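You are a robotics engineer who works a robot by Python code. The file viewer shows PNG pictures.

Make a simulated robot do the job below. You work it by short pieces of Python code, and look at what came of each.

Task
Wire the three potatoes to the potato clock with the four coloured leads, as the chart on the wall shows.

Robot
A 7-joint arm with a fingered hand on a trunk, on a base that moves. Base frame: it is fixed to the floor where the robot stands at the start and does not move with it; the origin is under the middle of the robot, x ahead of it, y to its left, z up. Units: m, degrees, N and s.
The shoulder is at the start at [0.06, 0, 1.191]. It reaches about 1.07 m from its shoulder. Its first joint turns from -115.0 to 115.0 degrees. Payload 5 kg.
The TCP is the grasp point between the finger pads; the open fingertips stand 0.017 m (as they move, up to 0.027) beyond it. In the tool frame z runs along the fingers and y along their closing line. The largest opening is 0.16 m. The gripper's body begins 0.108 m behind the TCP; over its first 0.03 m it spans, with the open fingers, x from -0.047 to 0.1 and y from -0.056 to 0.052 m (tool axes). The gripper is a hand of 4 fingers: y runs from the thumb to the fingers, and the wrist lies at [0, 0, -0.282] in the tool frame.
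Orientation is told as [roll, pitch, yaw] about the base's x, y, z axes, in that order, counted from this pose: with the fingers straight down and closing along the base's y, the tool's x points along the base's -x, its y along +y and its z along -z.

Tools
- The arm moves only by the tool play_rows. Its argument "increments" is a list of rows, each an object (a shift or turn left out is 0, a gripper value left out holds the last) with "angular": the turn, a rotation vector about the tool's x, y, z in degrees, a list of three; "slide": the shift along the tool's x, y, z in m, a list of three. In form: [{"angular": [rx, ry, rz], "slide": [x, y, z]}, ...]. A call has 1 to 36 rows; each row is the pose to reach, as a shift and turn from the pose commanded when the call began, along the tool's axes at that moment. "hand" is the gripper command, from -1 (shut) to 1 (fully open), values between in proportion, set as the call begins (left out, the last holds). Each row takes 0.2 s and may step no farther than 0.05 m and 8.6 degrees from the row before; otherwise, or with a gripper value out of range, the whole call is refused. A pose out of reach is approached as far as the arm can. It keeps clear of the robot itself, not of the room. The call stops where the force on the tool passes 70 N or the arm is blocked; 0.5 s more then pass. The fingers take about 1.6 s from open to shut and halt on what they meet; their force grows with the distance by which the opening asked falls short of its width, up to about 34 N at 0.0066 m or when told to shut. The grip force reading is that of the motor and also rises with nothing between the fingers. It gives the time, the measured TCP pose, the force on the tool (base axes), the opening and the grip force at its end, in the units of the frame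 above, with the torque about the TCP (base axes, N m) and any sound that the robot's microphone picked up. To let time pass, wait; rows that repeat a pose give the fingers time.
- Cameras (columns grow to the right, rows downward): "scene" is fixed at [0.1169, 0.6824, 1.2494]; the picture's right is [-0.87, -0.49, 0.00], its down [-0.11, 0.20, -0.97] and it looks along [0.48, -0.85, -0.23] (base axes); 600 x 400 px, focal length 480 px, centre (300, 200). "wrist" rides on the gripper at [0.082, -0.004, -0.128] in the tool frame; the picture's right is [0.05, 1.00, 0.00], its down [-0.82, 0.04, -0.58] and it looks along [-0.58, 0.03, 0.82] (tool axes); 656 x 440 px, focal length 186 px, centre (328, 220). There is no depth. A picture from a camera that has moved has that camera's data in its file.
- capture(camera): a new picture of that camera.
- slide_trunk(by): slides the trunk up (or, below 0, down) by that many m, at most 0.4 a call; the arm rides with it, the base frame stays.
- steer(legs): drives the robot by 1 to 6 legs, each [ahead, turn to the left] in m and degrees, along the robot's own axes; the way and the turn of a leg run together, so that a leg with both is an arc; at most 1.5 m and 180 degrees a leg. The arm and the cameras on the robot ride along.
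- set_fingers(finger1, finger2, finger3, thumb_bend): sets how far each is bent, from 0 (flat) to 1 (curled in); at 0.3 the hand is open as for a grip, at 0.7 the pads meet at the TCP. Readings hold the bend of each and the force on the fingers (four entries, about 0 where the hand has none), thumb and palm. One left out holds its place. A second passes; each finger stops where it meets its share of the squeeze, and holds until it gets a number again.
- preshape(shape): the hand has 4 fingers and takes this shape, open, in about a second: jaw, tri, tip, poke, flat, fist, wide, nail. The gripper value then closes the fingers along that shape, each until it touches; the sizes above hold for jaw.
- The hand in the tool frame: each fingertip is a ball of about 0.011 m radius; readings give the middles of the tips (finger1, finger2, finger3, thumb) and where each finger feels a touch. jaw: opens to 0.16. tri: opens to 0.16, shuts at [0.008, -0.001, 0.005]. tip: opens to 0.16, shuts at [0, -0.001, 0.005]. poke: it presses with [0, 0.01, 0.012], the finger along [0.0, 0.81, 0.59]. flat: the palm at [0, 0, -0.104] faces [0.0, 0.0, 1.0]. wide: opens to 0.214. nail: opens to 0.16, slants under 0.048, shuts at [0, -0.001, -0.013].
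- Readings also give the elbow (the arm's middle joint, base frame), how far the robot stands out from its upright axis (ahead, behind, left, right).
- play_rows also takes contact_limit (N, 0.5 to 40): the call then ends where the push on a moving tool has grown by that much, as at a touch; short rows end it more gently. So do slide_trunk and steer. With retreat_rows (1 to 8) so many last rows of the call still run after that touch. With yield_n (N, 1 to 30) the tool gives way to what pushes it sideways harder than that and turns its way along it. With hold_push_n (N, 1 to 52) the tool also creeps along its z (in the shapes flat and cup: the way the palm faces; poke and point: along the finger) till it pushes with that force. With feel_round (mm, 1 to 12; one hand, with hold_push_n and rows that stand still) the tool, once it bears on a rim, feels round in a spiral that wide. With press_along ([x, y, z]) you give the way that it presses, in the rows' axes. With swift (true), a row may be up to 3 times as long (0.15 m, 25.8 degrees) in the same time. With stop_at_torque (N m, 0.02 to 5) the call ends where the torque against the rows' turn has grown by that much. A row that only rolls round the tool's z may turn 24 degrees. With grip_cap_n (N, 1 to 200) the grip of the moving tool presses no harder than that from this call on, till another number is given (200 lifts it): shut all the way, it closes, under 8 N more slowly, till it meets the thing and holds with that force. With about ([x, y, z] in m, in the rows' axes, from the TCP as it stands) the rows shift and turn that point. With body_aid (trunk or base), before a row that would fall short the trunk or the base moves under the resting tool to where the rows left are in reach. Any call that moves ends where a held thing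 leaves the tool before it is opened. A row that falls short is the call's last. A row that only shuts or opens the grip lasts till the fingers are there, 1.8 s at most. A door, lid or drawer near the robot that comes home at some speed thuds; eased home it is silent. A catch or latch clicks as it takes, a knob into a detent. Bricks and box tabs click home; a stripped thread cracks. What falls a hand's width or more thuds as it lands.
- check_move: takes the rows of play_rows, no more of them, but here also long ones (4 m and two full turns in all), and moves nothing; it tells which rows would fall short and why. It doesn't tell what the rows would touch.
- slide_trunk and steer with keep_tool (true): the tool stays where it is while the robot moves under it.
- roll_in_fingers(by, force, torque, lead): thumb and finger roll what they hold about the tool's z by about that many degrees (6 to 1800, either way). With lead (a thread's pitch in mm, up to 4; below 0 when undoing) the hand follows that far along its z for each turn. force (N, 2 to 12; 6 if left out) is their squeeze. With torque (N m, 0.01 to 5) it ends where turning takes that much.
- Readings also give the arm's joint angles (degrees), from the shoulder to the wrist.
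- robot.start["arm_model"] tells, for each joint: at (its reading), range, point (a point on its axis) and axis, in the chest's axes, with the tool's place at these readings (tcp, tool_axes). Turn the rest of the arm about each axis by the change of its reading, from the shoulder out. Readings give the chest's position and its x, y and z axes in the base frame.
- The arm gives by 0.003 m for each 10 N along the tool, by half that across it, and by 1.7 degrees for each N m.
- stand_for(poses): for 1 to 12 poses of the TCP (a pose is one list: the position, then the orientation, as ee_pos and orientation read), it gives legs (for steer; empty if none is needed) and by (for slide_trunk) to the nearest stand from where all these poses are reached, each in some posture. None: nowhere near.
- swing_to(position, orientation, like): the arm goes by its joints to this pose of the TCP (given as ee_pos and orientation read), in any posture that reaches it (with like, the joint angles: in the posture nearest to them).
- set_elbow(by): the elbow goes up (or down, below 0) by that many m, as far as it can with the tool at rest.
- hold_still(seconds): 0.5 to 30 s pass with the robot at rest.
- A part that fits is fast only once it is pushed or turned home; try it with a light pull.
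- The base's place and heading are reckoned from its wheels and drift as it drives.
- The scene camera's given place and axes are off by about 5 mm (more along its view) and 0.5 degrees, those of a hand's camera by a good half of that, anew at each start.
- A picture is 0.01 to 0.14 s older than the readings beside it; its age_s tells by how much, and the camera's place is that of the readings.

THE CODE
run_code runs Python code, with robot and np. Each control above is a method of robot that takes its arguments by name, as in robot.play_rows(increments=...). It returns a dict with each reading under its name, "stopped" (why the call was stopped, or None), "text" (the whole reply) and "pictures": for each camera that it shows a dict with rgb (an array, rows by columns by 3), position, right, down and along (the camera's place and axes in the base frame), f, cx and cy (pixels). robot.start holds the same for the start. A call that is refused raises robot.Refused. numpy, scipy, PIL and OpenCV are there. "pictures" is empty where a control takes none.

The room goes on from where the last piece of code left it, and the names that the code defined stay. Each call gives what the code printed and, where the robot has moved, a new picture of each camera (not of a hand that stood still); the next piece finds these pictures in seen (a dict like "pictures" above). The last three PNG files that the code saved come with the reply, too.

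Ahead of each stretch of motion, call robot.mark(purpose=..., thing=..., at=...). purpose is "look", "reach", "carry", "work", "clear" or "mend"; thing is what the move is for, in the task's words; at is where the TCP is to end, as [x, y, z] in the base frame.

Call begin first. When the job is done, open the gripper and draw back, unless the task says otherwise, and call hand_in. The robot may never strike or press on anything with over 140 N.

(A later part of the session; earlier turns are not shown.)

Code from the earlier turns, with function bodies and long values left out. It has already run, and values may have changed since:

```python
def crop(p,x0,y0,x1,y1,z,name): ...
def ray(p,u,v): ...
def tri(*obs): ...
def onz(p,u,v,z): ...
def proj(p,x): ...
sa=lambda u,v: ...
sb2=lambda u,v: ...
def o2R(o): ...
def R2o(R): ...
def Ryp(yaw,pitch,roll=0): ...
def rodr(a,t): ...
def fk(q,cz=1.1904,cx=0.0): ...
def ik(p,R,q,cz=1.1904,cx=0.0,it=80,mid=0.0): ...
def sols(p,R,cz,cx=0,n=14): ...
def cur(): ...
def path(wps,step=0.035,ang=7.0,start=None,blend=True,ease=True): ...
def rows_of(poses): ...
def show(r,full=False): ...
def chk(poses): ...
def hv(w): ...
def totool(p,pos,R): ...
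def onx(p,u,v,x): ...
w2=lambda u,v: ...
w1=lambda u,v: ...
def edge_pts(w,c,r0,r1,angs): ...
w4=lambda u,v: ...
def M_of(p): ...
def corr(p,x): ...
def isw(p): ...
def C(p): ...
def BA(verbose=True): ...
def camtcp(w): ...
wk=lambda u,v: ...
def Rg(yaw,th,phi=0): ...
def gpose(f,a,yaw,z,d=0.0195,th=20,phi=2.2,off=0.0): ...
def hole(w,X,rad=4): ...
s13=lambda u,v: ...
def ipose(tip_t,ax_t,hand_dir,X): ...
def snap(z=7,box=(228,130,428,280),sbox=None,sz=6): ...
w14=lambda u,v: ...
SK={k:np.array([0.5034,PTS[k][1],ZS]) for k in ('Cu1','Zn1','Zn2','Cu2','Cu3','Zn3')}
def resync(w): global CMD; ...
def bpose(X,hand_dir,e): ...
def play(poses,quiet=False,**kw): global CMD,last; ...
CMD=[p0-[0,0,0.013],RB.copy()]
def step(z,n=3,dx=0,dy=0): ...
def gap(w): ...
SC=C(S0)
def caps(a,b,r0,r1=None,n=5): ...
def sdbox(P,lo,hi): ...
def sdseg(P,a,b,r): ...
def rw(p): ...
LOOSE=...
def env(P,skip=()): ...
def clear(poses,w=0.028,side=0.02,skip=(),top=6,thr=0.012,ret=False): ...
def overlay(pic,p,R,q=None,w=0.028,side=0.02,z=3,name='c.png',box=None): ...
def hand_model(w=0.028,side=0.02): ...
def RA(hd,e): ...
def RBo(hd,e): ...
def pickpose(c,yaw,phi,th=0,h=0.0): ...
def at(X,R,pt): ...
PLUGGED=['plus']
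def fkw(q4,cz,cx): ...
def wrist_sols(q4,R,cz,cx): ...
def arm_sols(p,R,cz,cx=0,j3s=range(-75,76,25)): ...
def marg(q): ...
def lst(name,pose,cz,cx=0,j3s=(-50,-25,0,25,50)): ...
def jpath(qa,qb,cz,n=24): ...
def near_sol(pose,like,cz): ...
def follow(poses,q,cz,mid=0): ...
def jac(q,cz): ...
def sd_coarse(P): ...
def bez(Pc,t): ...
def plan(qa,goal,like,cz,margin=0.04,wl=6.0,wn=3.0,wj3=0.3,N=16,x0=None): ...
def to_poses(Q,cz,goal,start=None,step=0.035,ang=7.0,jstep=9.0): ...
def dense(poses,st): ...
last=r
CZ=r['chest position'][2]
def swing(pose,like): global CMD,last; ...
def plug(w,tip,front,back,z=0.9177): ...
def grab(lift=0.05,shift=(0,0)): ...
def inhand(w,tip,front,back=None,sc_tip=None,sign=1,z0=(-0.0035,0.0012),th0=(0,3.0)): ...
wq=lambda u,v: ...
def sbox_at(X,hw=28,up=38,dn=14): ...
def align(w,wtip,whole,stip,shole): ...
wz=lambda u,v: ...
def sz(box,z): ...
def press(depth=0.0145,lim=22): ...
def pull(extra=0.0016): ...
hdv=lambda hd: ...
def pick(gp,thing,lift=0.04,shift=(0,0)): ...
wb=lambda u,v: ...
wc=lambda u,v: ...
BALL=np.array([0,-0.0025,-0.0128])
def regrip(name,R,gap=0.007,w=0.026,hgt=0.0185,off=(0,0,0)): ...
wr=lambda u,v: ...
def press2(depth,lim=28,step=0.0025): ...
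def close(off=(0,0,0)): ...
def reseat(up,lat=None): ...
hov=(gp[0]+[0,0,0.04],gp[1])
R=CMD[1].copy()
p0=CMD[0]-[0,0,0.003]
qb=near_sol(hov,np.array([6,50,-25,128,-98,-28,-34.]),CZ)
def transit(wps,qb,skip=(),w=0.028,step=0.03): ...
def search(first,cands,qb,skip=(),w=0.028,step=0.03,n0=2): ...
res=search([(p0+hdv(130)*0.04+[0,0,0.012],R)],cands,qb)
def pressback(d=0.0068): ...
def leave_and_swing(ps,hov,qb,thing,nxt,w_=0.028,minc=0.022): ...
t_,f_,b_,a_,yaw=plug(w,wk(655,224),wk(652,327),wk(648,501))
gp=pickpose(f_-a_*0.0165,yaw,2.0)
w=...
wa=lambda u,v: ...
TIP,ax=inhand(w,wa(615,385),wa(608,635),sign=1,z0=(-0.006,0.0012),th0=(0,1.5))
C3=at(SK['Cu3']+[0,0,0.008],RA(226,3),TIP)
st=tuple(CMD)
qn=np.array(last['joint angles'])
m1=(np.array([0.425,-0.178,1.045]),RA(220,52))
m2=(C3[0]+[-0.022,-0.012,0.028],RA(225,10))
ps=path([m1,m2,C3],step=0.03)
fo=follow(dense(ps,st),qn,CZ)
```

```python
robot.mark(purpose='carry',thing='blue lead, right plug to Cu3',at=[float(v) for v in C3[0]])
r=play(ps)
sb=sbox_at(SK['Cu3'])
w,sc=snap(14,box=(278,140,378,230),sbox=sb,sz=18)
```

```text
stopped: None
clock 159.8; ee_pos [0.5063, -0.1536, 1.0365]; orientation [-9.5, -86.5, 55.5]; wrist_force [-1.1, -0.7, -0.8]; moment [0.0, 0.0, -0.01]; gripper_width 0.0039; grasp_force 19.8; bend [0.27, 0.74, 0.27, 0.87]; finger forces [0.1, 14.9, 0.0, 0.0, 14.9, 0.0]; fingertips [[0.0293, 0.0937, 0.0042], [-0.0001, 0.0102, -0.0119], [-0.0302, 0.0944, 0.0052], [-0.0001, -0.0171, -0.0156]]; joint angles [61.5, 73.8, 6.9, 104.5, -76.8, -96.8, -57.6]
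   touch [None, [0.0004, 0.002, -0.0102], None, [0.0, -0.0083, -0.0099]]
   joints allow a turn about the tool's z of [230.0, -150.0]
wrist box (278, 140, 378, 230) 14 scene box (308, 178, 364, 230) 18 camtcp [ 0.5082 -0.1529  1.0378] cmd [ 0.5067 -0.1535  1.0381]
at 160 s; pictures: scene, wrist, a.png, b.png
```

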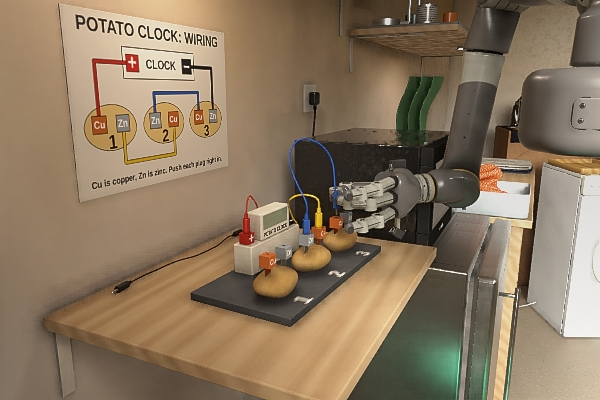

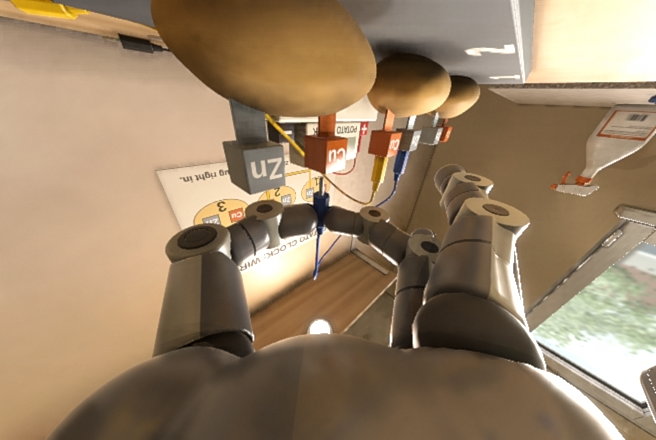

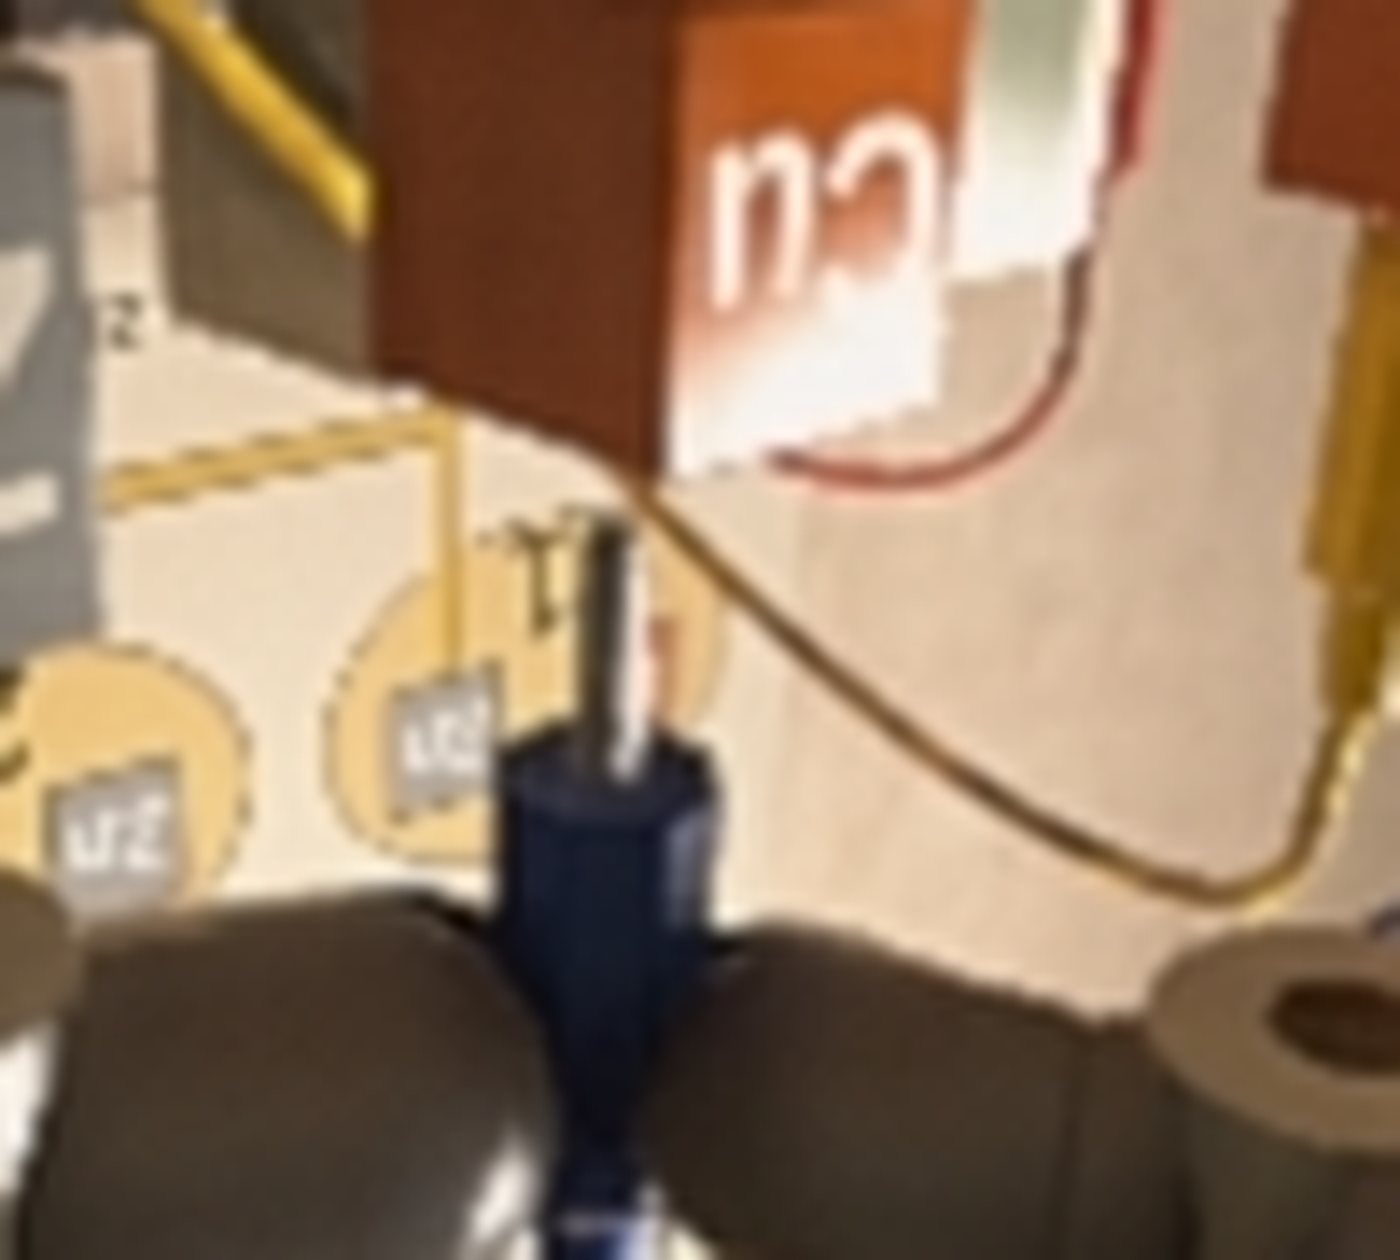

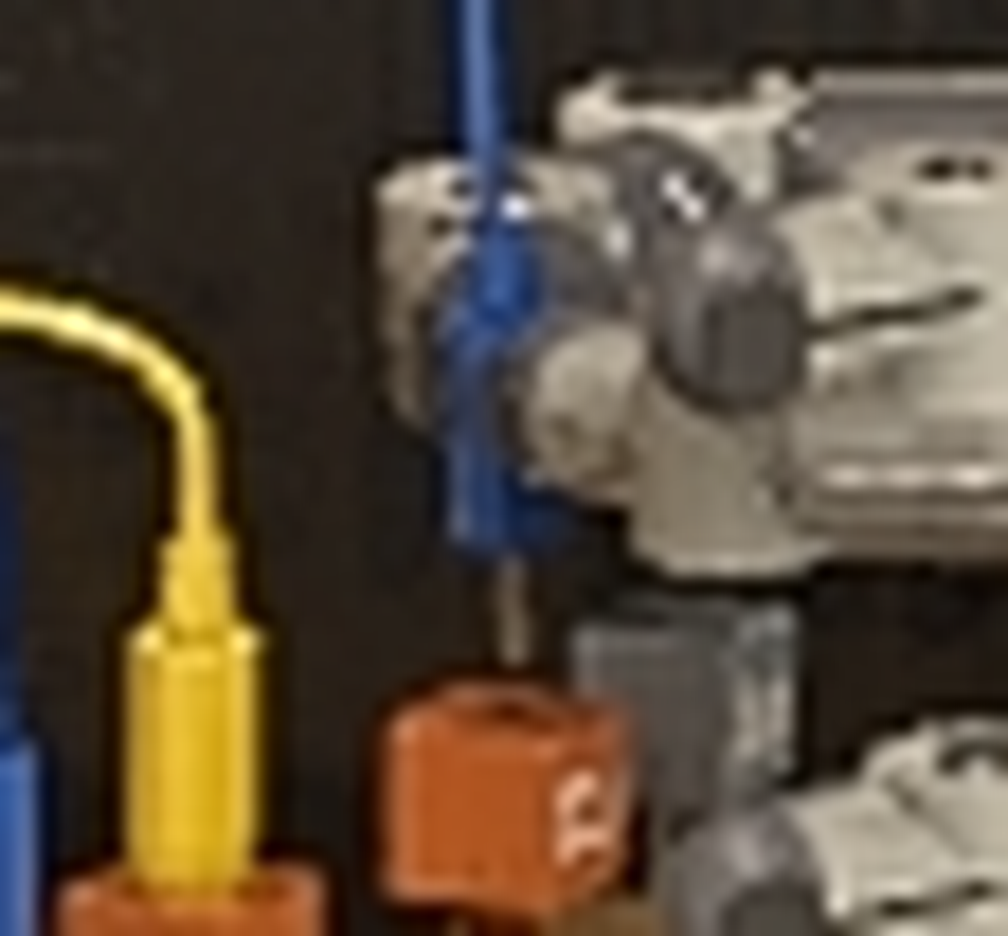

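```python
ss=sz(sb,18)
d=align(w,wz(615,522),wz(655,391),ss(513,662),ss(508,708))
print(w['tcp'][1].T@d*1000)
```

```text
tip [ 0.5031 -0.1619  1.0056] [0.0013, 0.0013] hole [ 0.5029 -0.1598  1.0002] [0.0007, 0.0007] offset mm [ 0.1956 -2.0028  5.3786]
[-5.2779 -1.5843 -1.6164]
at 160 s; pictures: none, as the robot has not moved
```

```python
def insert(dxy,down,thing,lim=5.5,first=0.002):
    p,R=CMD[0].copy(),CMD[1].copy();p1=p+[dxy[0],dxy[1],0]
    robot.mark(purpose='work',thing=thing,at=[float(v) for v in p1-[0,0,down]])
    return play([(p1-[0,0,first],R)]+path([(p1-[0,0,down],R)],step=0.003,ease=False,blend=False,start=(p1-[0,0,first],R)),contact_limit=lim)
r=insert((-0.0004,0.002),0.013,'blue lead plug into Cu3')
w,sc=snap(14,box=(278,140,378,230),sbox=sb,sz=18)
```

```text
stopped: None
clock 161.1; ee_pos [0.507, -0.1519, 1.0246]; orientation [-9.6, -86.4, 55.6]; wrist_force [0.0, -0.1, 3.7]; moment [-0.01, 0.04, 0.0]; gripper_width 0.0039; grasp_force 19.9; bend [0.27, 0.74, 0.27, 0.87]; finger forces [0.0, 15.2, 0.1, 0.1, 15.2, 0.0]; fingertips [[0.0293, 0.0937, 0.0042], [-0.0001, 0.0102, -0.0119], [-0.0302, 0.0944, 0.0052], [-0.0001, -0.0171, -0.0156]]; joint angles [61.2, 75.4, 6.7, 103.5, -76.7, -96.6, -58.3]
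   touch [None, [0.0006, 0.003, -0.0098], None, [-0.0002, -0.0081, -0.0103]]
   joints allow a turn about the tool's z of [230.0, -150.0]
wrist box (278, 140, 378, 230) 14 scene box (308, 178, 364, 230) 18 camtcp [ 0.5088 -0.1513  1.0266] cmd [ 0.5063 -0.1515  1.0251]
at 161 s; pictures: scene, wrist, a.png, b.png
```

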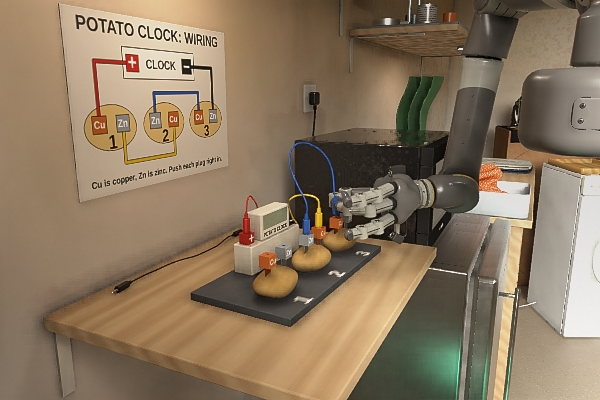

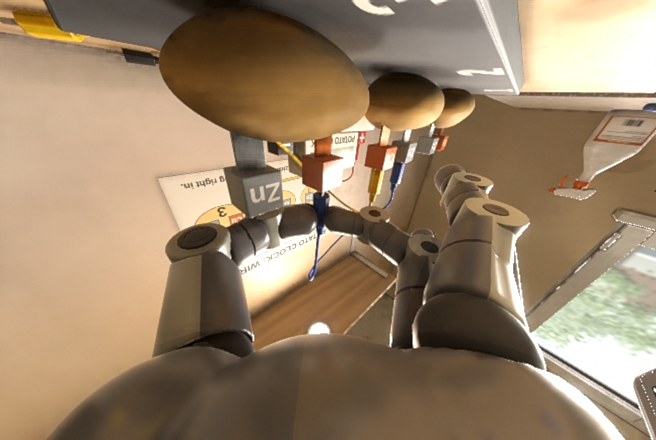

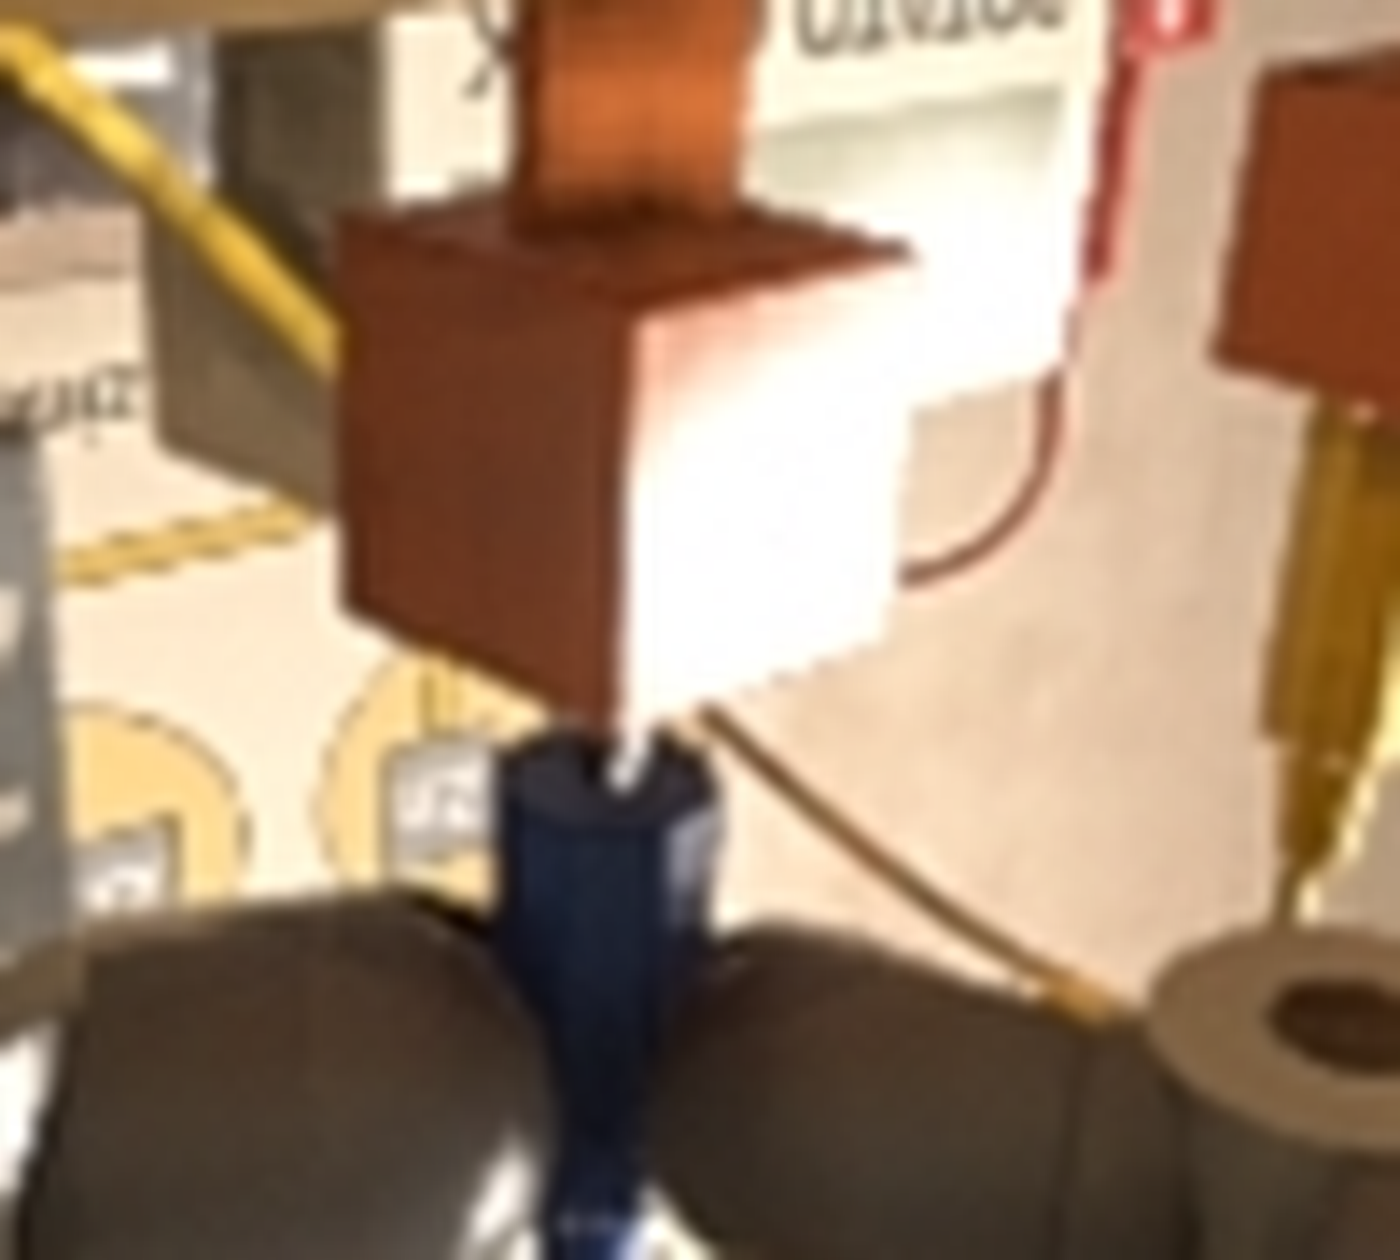

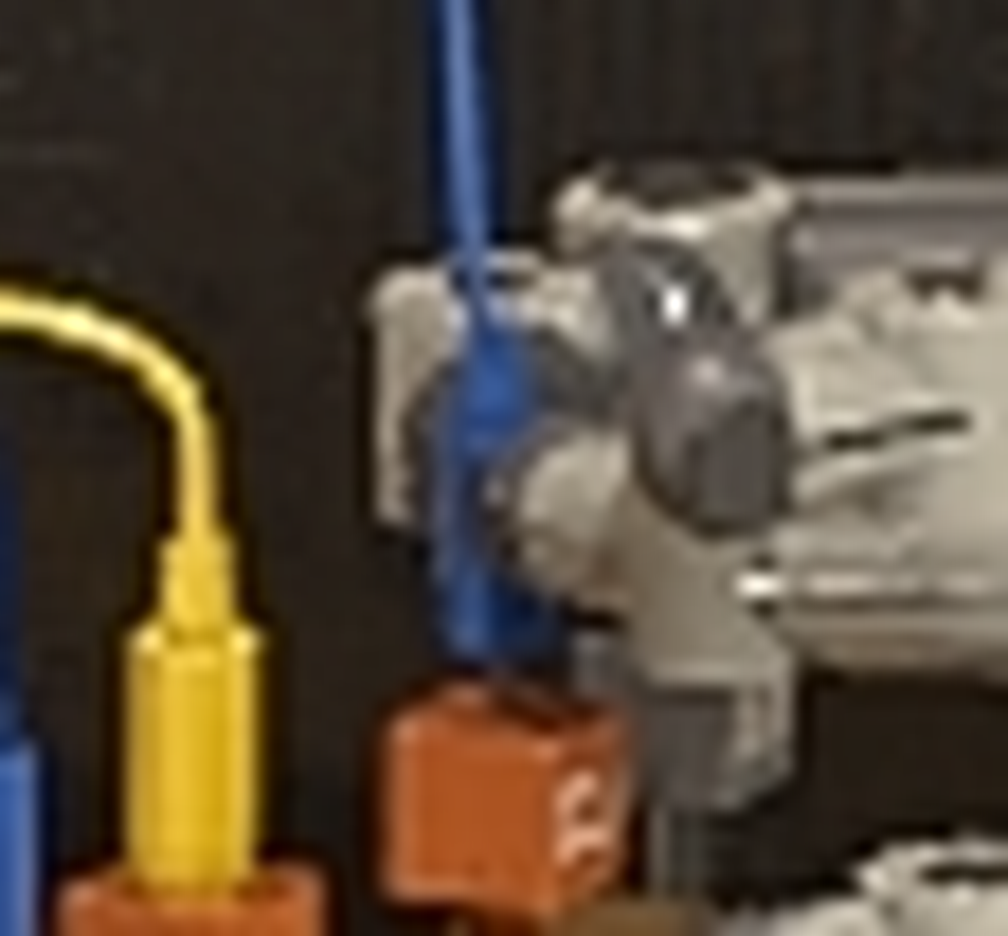

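```python
r=play([(CMD[0]-[0,0,0.0025],CMD[1])],quiet=True);print(r['wrist_force'],r['gripper_width'],r['ee_pos'])
Rn=RA(226,18);off=np.array([-0.0004,0.002,0])
robot.mark(purpose='reach',thing='blue lead plug in Cu3',at=[float(v) for v in at(SK['Cu3']+off+[0,0,0.0253],Rn,BALL)[0]])
pB,RB=regrip('Cu3',Rn,gap=0.0068,off=off+[0,0,0.001])
w,sc=snap(10,box=(258,140,398,250),sbox=sb,sz=18)
```

```text
[-0.1, -0.5, 6.0] 0.0039 [0.5069, -0.1503, 1.0236]
stopped: None
clock 163.6; ee_pos [0.5103, -0.1466, 1.0205]; orientation [-1.6, -71.7, 47.6]; wrist_force [-1.1, 0.0, -0.1]; moment [-0.01, 0.01, 0.04]; gripper_width 0.0265; grasp_force 0.1; bend [0.03, 0.69, 0.02, 0.54]; finger forces [0.0, 0.1, 0.1, 0.0, 0.0, 0.1]; fingertips [[0.0304, 0.1223, -0.0119], [-0.0003, 0.0235, -0.0114], [-0.0296, 0.1231, -0.0125], [-0.0001, -0.0263, -0.0143]]; joint angles [53.4, 65.0, 1.3, 111.6, -75.7, -84.4, -62.4]
   joints allow a turn about the tool's z of [230.0, -160.0]
wrist box (258, 140, 398, 250) 10 scene box (308, 178, 364, 230) 18 camtcp [ 0.5105 -0.1477  1.0216] cmd [ 0.5097 -0.148   1.0223]
at 164 s; pictures: scene, wrist, a.png, b.png
```

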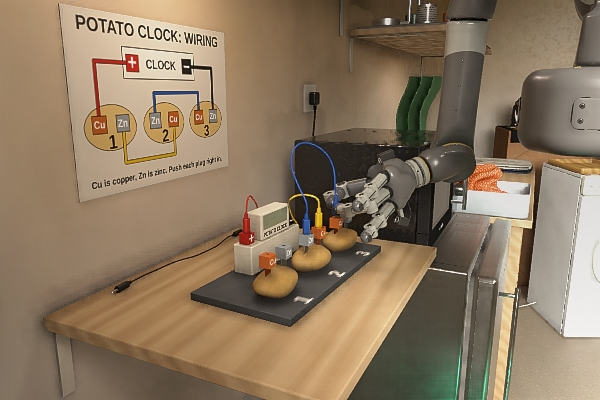

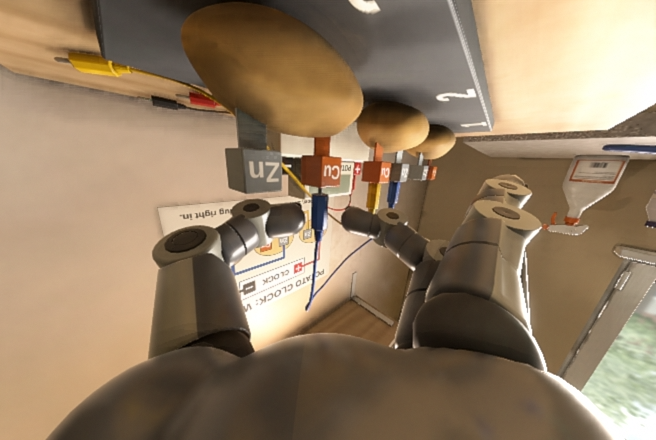

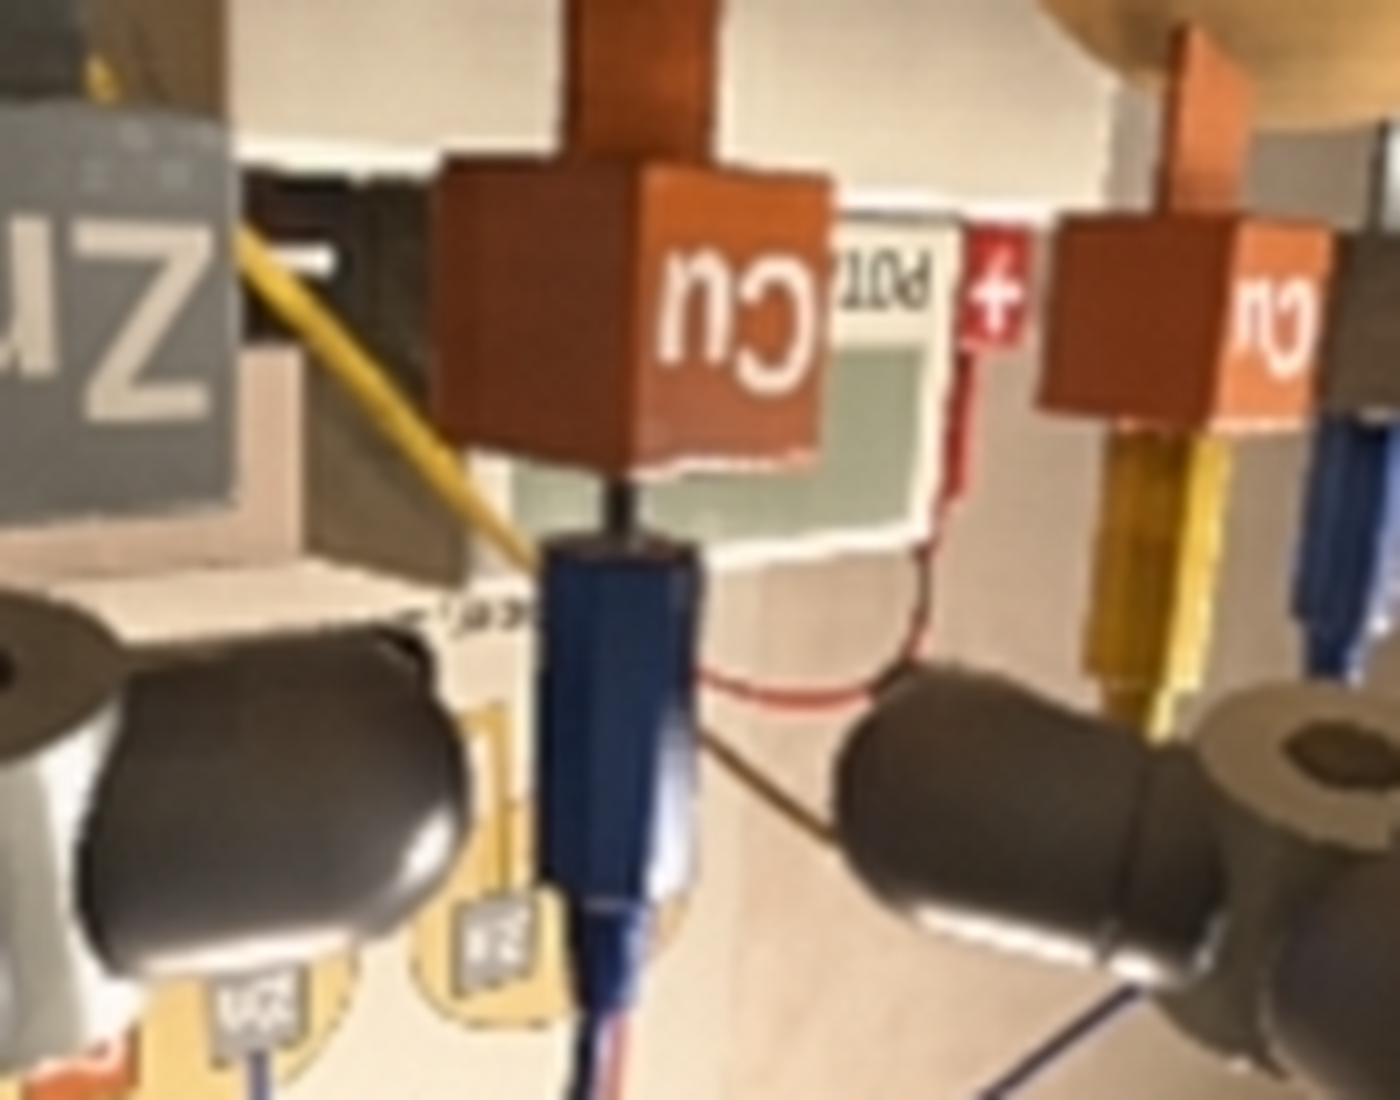

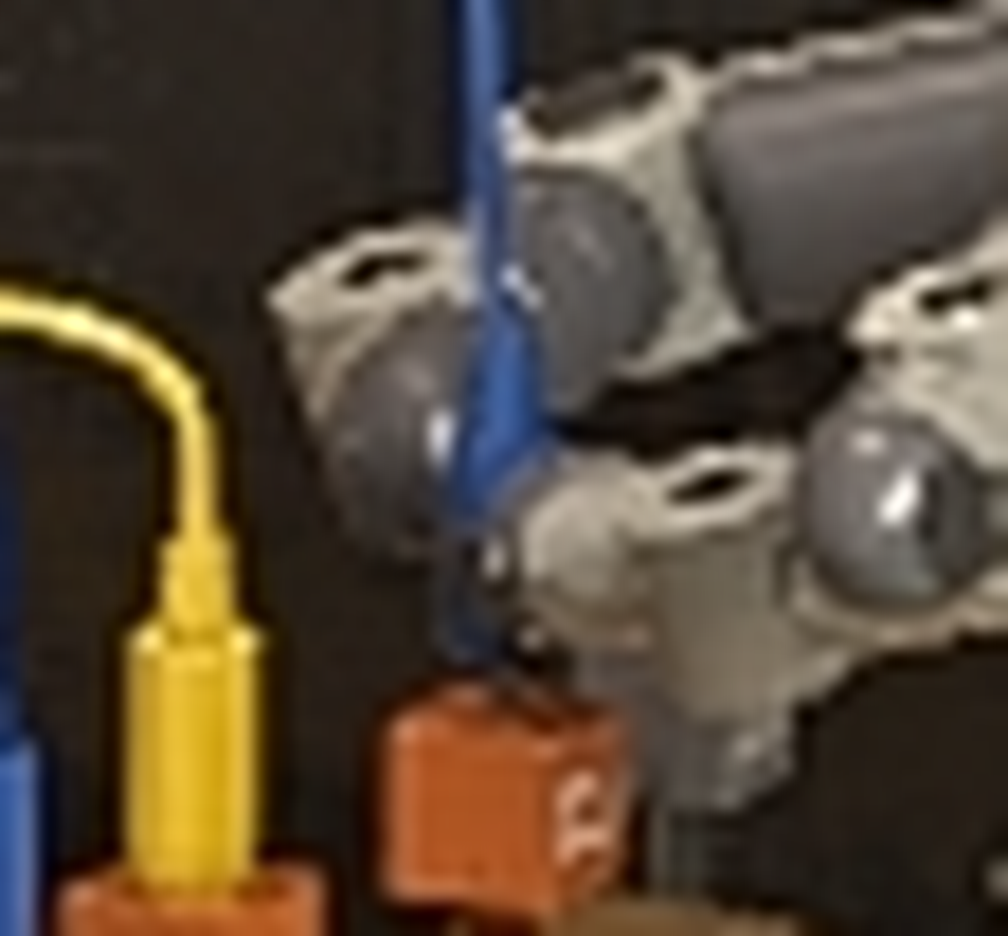

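```python
def seat(gap,extra,thing,tries=1):
    robot.mark(purpose='work',thing=thing,at=[float(v) for v in CMD[0]-[0,0,gap]])
    zp=CMD[0][2]-gap-0.0075
    r=press2(CMD[0][2]-zp)
    if r['stopped'] or 'snap' not in str(r.get('heard')): return 'no snap'
    for i in range(tries+1):
        r=pull(extra);F=r['mean force'][2]
        if F<-3: return 'holds'
        if i==tries: return 'dud'
        r=reseat(zp+0.0075+0.0143+0.004-CMD[0][2])
        if r['stopped']: return 'caught'
        r=press2(CMD[0][2]-zp,step=0.003)
        if r['stopped'] or 'snap' not in str(r.get('heard')): return 'no snap'
r=close(-CMD[1][:,1]*0.0011)
if r['gripper_width']>0.005: print(seat(0.0067,0.0017,'blue lead plug into Cu3'))
w,sc=snap(10,box=(258,140,398,250),sbox=sb,sz=18)
```

```text
close None [0.9, 0.0, -0.4] 0.0135 [0.1, 0.1, 0.0, 0.1, 0.4, 0.0] [None, None, None, [0.0005, -0.0077, -0.013]]
press None [3.0, 0.9, 20.4] snap [0.5112, -0.1483, 1.0132] 0.0074 [None, [-0.0002, 0.005, -0.0136], None, [-0.0001, -0.0081, -0.015]]
pull None [0.64, 0.53, -0.91] [1.3, 0.2, -0.3] None [0.5097, -0.1485, 1.0146]
lift None [-0.5, -0.9, 0.4] pop [0.5107, -0.1483, 1.0336]
press None [0.2, 0.5, 20.2] snap [0.5121, -0.1478, 1.0125] 0.007 [None, [-0.0003, 0.0054, -0.0141], None, [-0.0002, -0.0078, -0.015]]
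pull None [0.72, 0.89, -5.86] [0.6, 1.2, -5.9] None [0.5122, -0.1492, 1.0158]
holds
wrist box (258, 140, 398, 250) 10 scene box (308, 178, 364, 230) 18 camtcp [ 0.5122 -0.1478  1.0146] cmd [ 0.5106 -0.1486  1.0172]
at 172 s; pictures: scene, wrist, a.png, b.png
```

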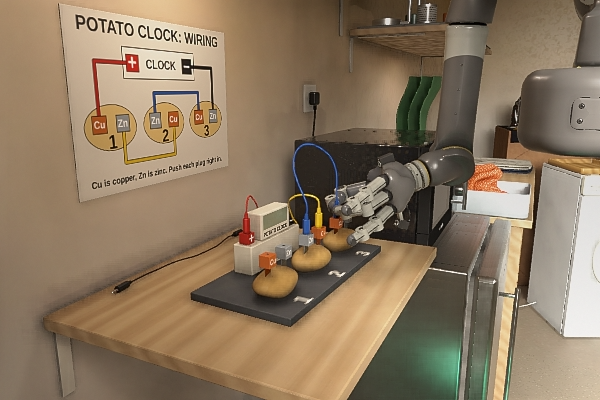

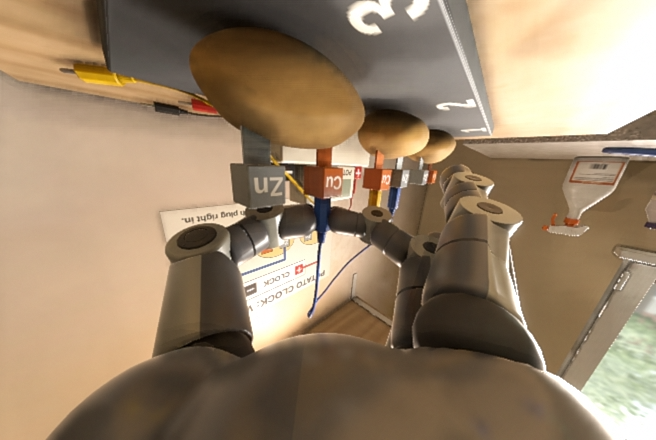

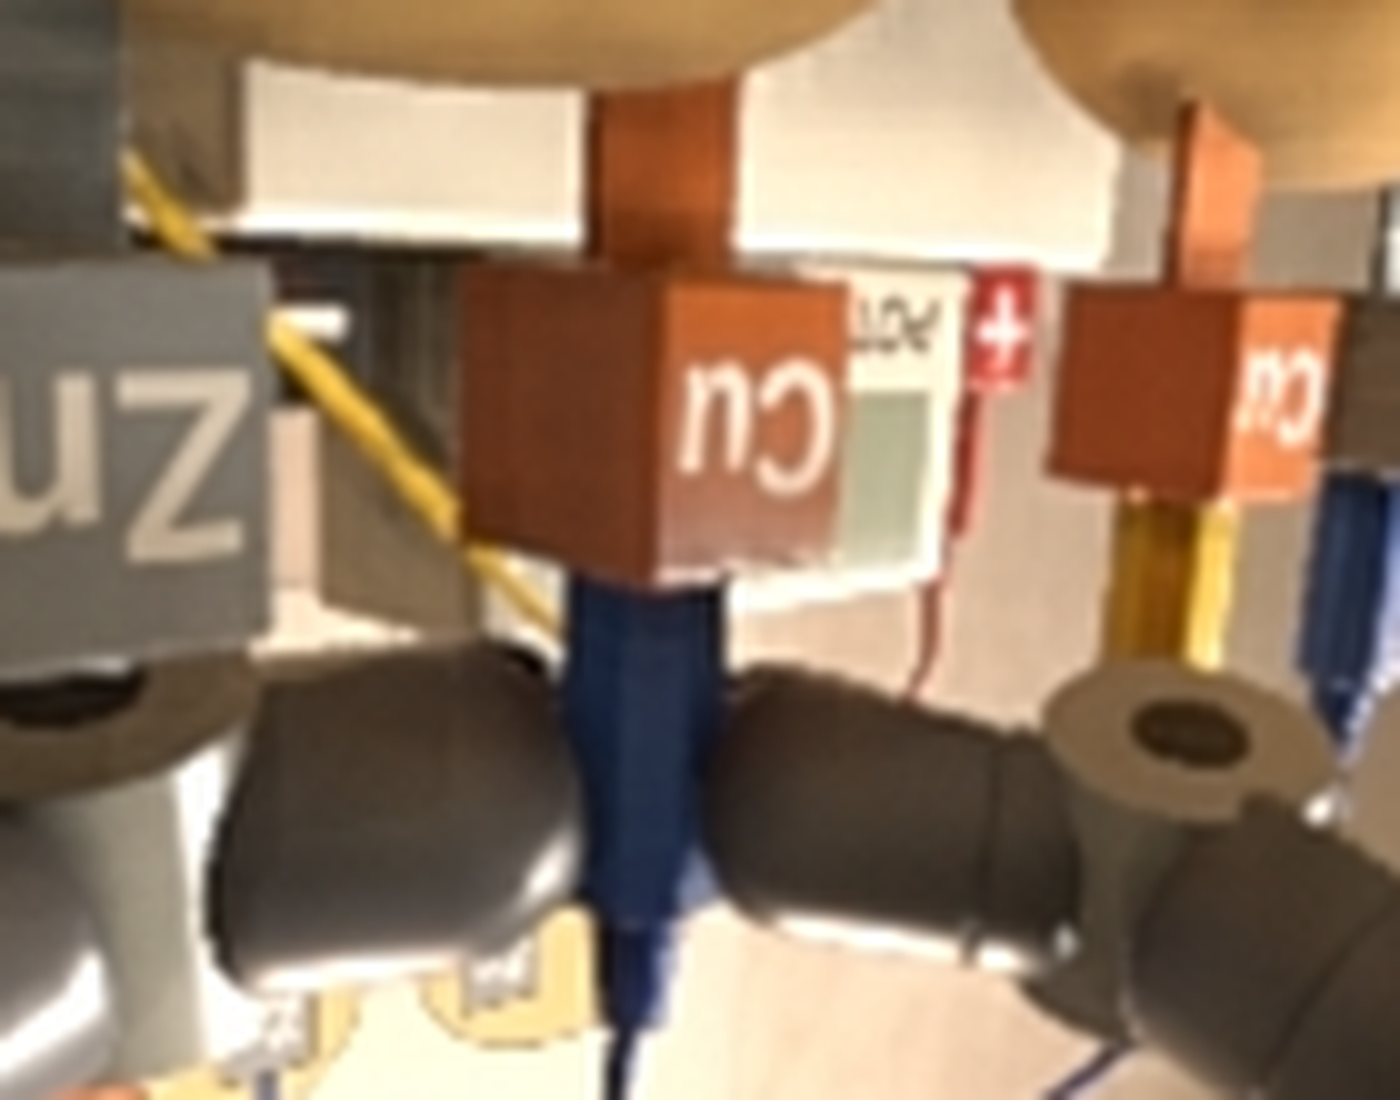

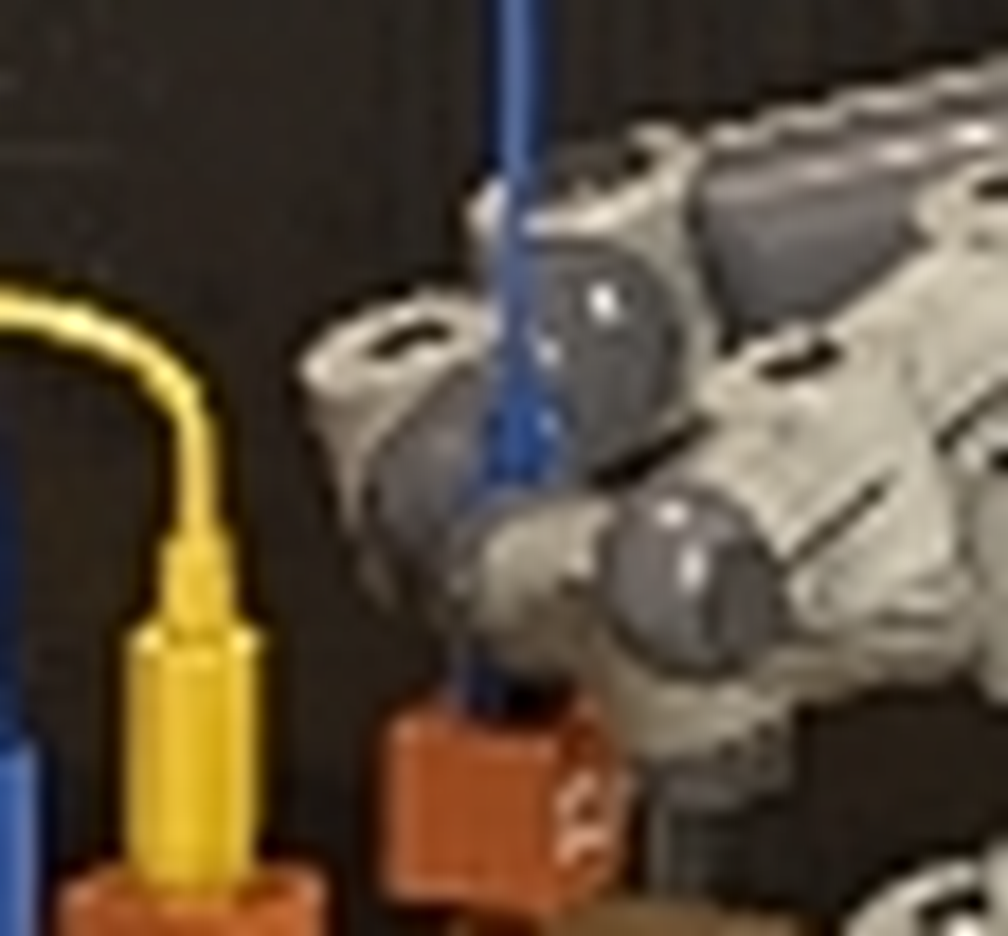

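```python
PLUGGED.append('Cu3')
crop(w,40,40,240,140,7,'a.png')
crop(sc,200,125,400,285,7,'b.png')
```

```text
at 172 s; pictures: a.png, b.png
```

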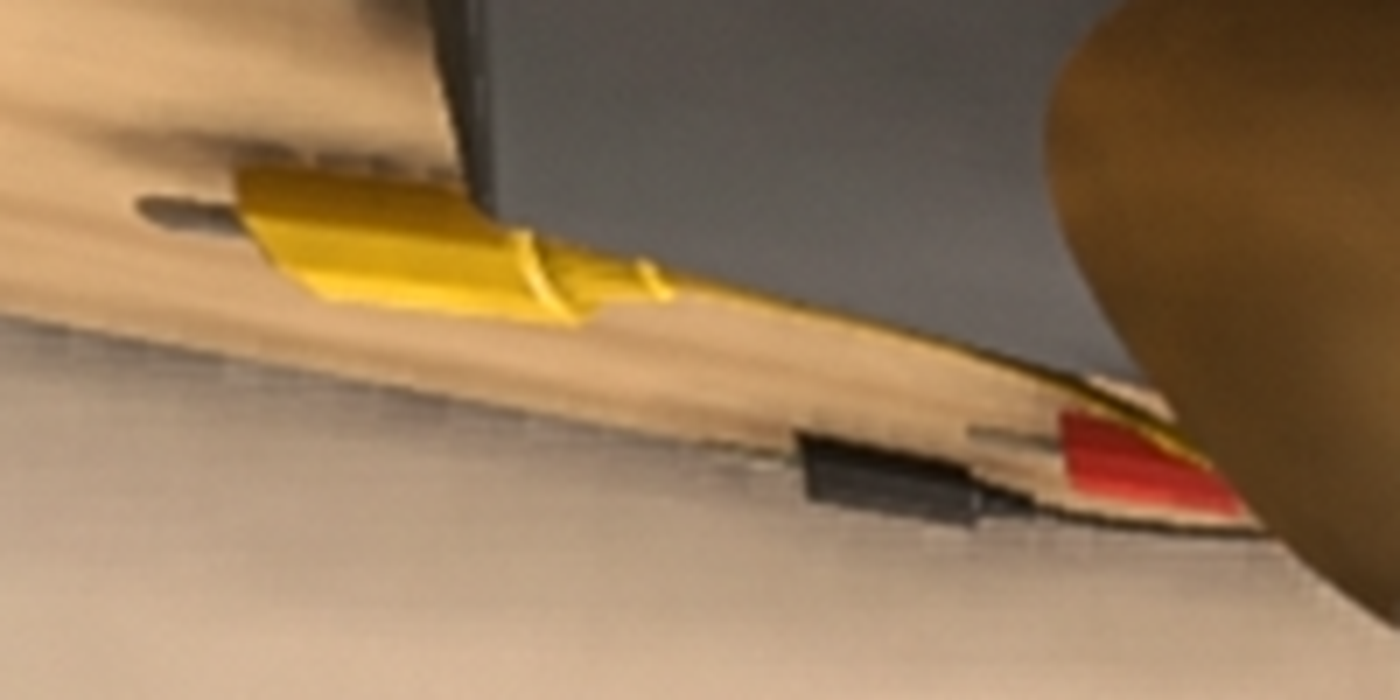

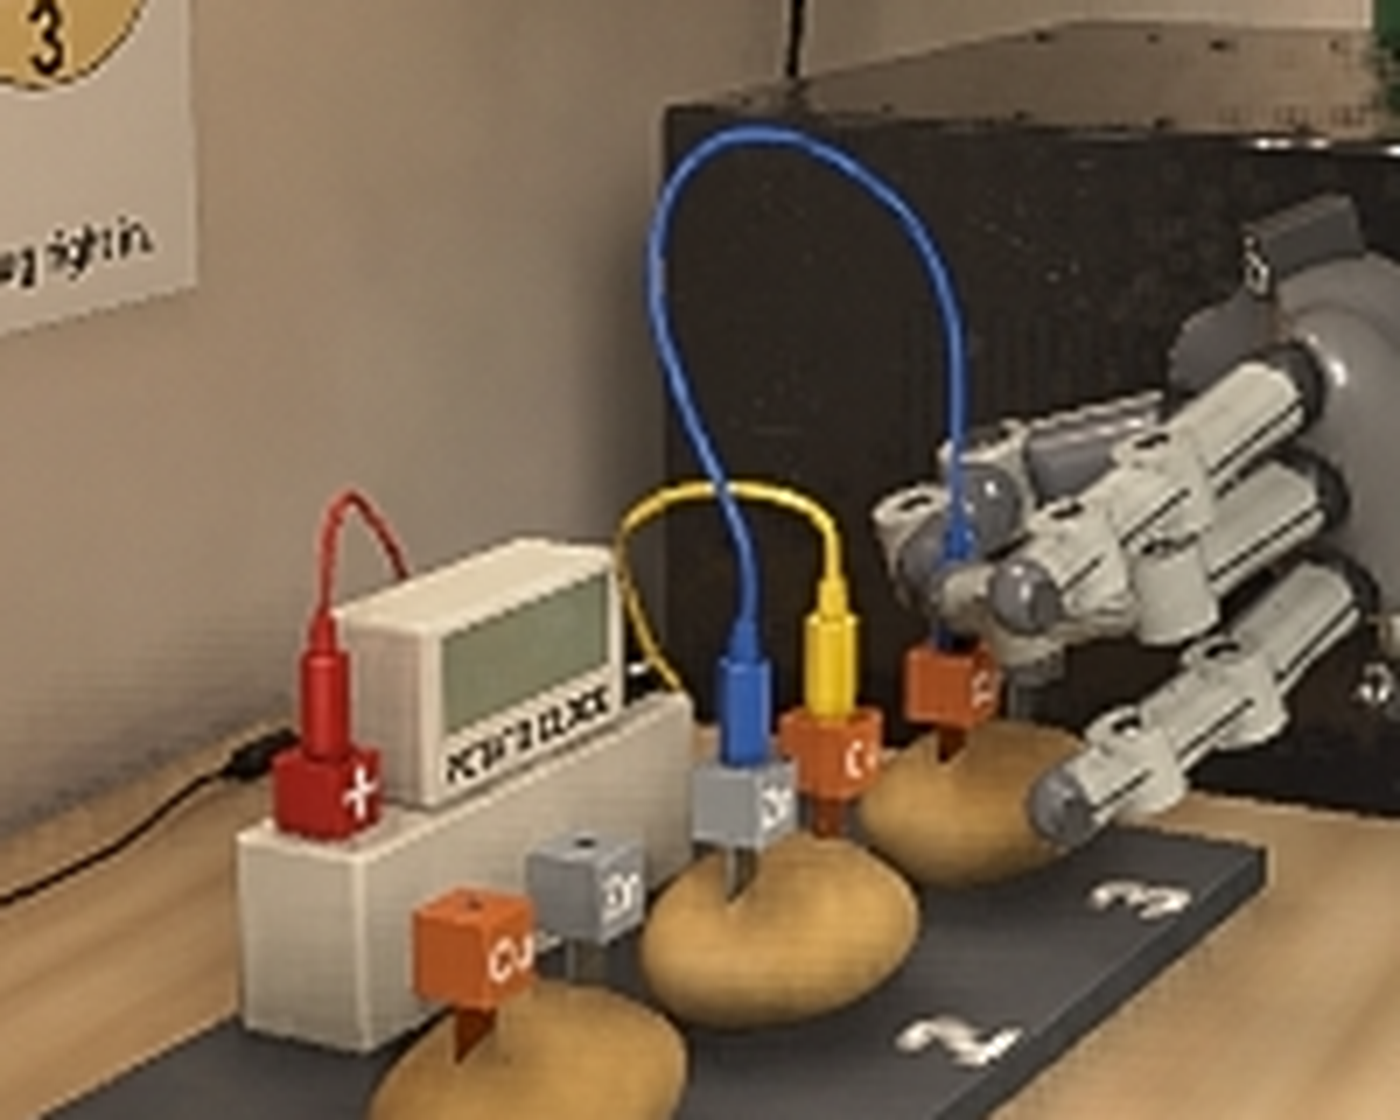

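```python
w4=sz((40,40),7)
t_,f_,b_,a_,yaw=plug(w,w4(140,208),w4(275,232),w4(545,270))
print('redR tip',onz(C(w),*w4(968,430),0.9177),'front',onz(C(w),*w4(1066,448),0.9177),'blkR front',onz(C(w),*w4(803,465),0.9177),'back',onz(C(w),*w4(975,495),0.9177))
s7=sz((200,125),7)
print('arch top',tri((C(w),310.5,317),(SC,*s7(765,130))))
# blue cord pixels in the wrist picture
crop(w,290,200,400,330,9,'a.png')
```

```text
tip [ 0.6952 -0.272   0.9177] front [ 0.6915 -0.2621  0.9177] back [ 0.6783 -0.2406  0.9177] pin 0.0105 body 0.0253 yawA 118.4
redR tip [ 0.7165 -0.192   0.9177] front [ 0.7136 -0.1788  0.9177] blkR front [ 0.7792 -0.2064  0.9177] back [ 0.7761 -0.1805  0.9177]
arch top (array([ 0.5439, -0.1295,  1.1502]), [0.0051, 0.0051])
at 172 s; pictures: a.png
```

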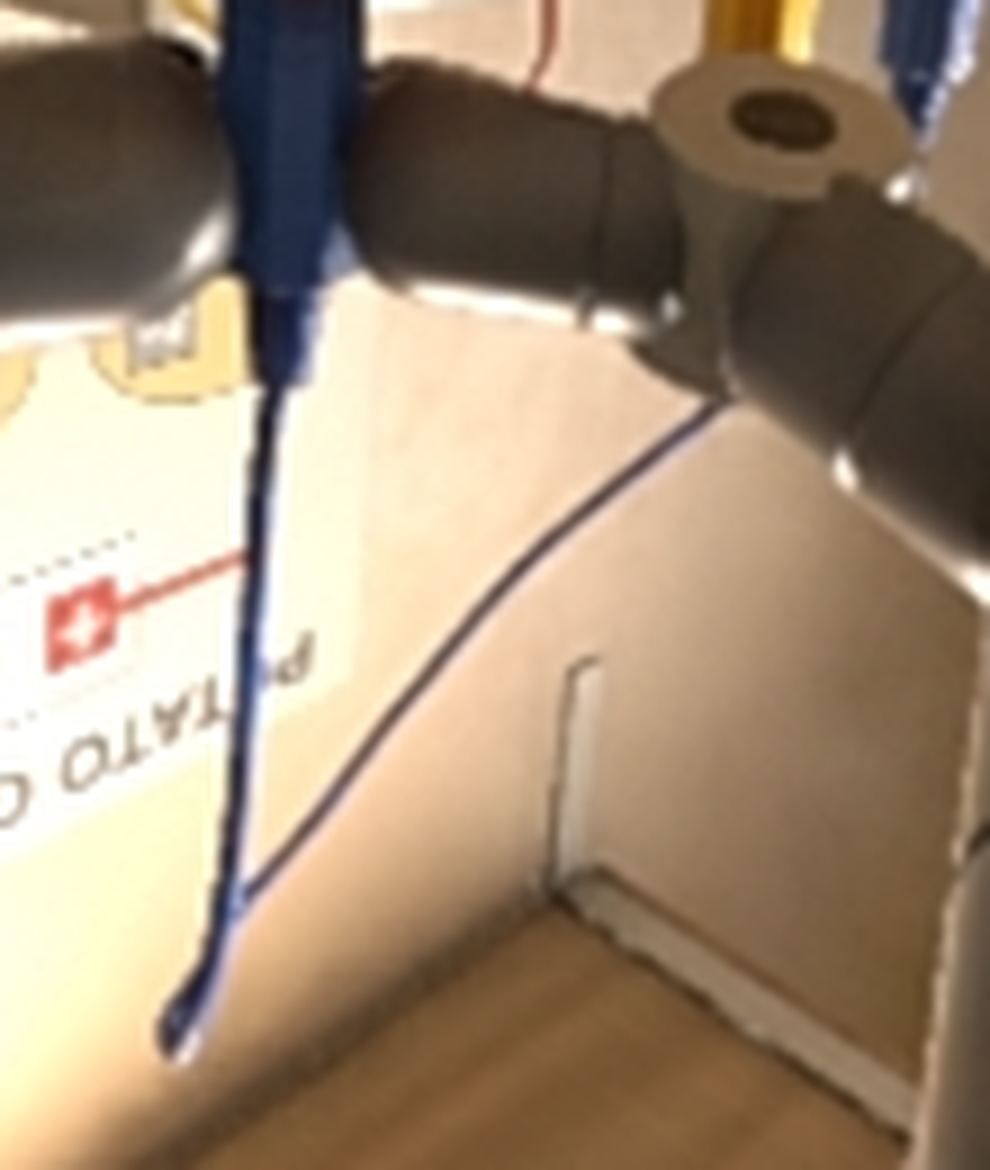

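```python
w9=sz((290,200),9)
scP=[s7(*uv) for uv in((748,600),(725,500),(680,390),(655,280),(670,190),(715,142),(770,130),(850,160),(915,220),(950,300),(960,400),(957,500))]
wrP=np.array([w9(*uv) for uv in((915,130),(880,230),(730,400),(600,500),(500,595),(390,730),(250,900),(180,1010),(175,1050),(215,950),(240,800),(255,570),(270,390))])
def raypt(uv,t):
    d=SC['along']+SC['right']*(uv[0]-SC['cx'])/SC['f']+SC['down']*(uv[1]-SC['cy'])/SC['f'];return SC['position']+d*t
dn=np.concatenate([np.linspace(a,b,20) for a,b in zip(wrP[:-1],wrP[1:])]);cw=C(w);ARCH=[]
for i,uv in enumerate(scP):
    seg=dn[:150] if i<5 else (dn[110:] if i<7 else dn[150:])
    ts=np.arange(0.75,1.05,0.002);e=[np.linalg.norm(seg-np.array(proj(cw,raypt(uv,t))),axis=1).min() for t in ts];P=raypt(uv,ts[np.argmin(e)]);ARCH.append(P);print(P.round(3),round(min(e),1))
print(np.linalg.norm(np.diff(ARCH,axis=0),axis=1).sum())
```

```text
[ 0.503 -0.038  1.04 ] 0.6
[ 0.512 -0.042  1.064] 0.2
[ 0.529 -0.049  1.089] 0.4
[ 0.544 -0.063  1.114] 0.5
[ 0.55  -0.082  1.135] 0.6
[ 0.55  -0.106  1.145] 0.5
[ 0.544 -0.126  1.147] 0.3
[ 0.529 -0.144  1.138] 0.9
[ 0.515 -0.156  1.121] 2.2
[ 0.507 -0.162  1.098] 0.9
[ 0.503 -0.162  1.07 ] 0.7
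[ 0.503 -0.161  1.042] 0.8
0.29720782920504335
at 172 s; pictures: none, as the robot has not moved
```

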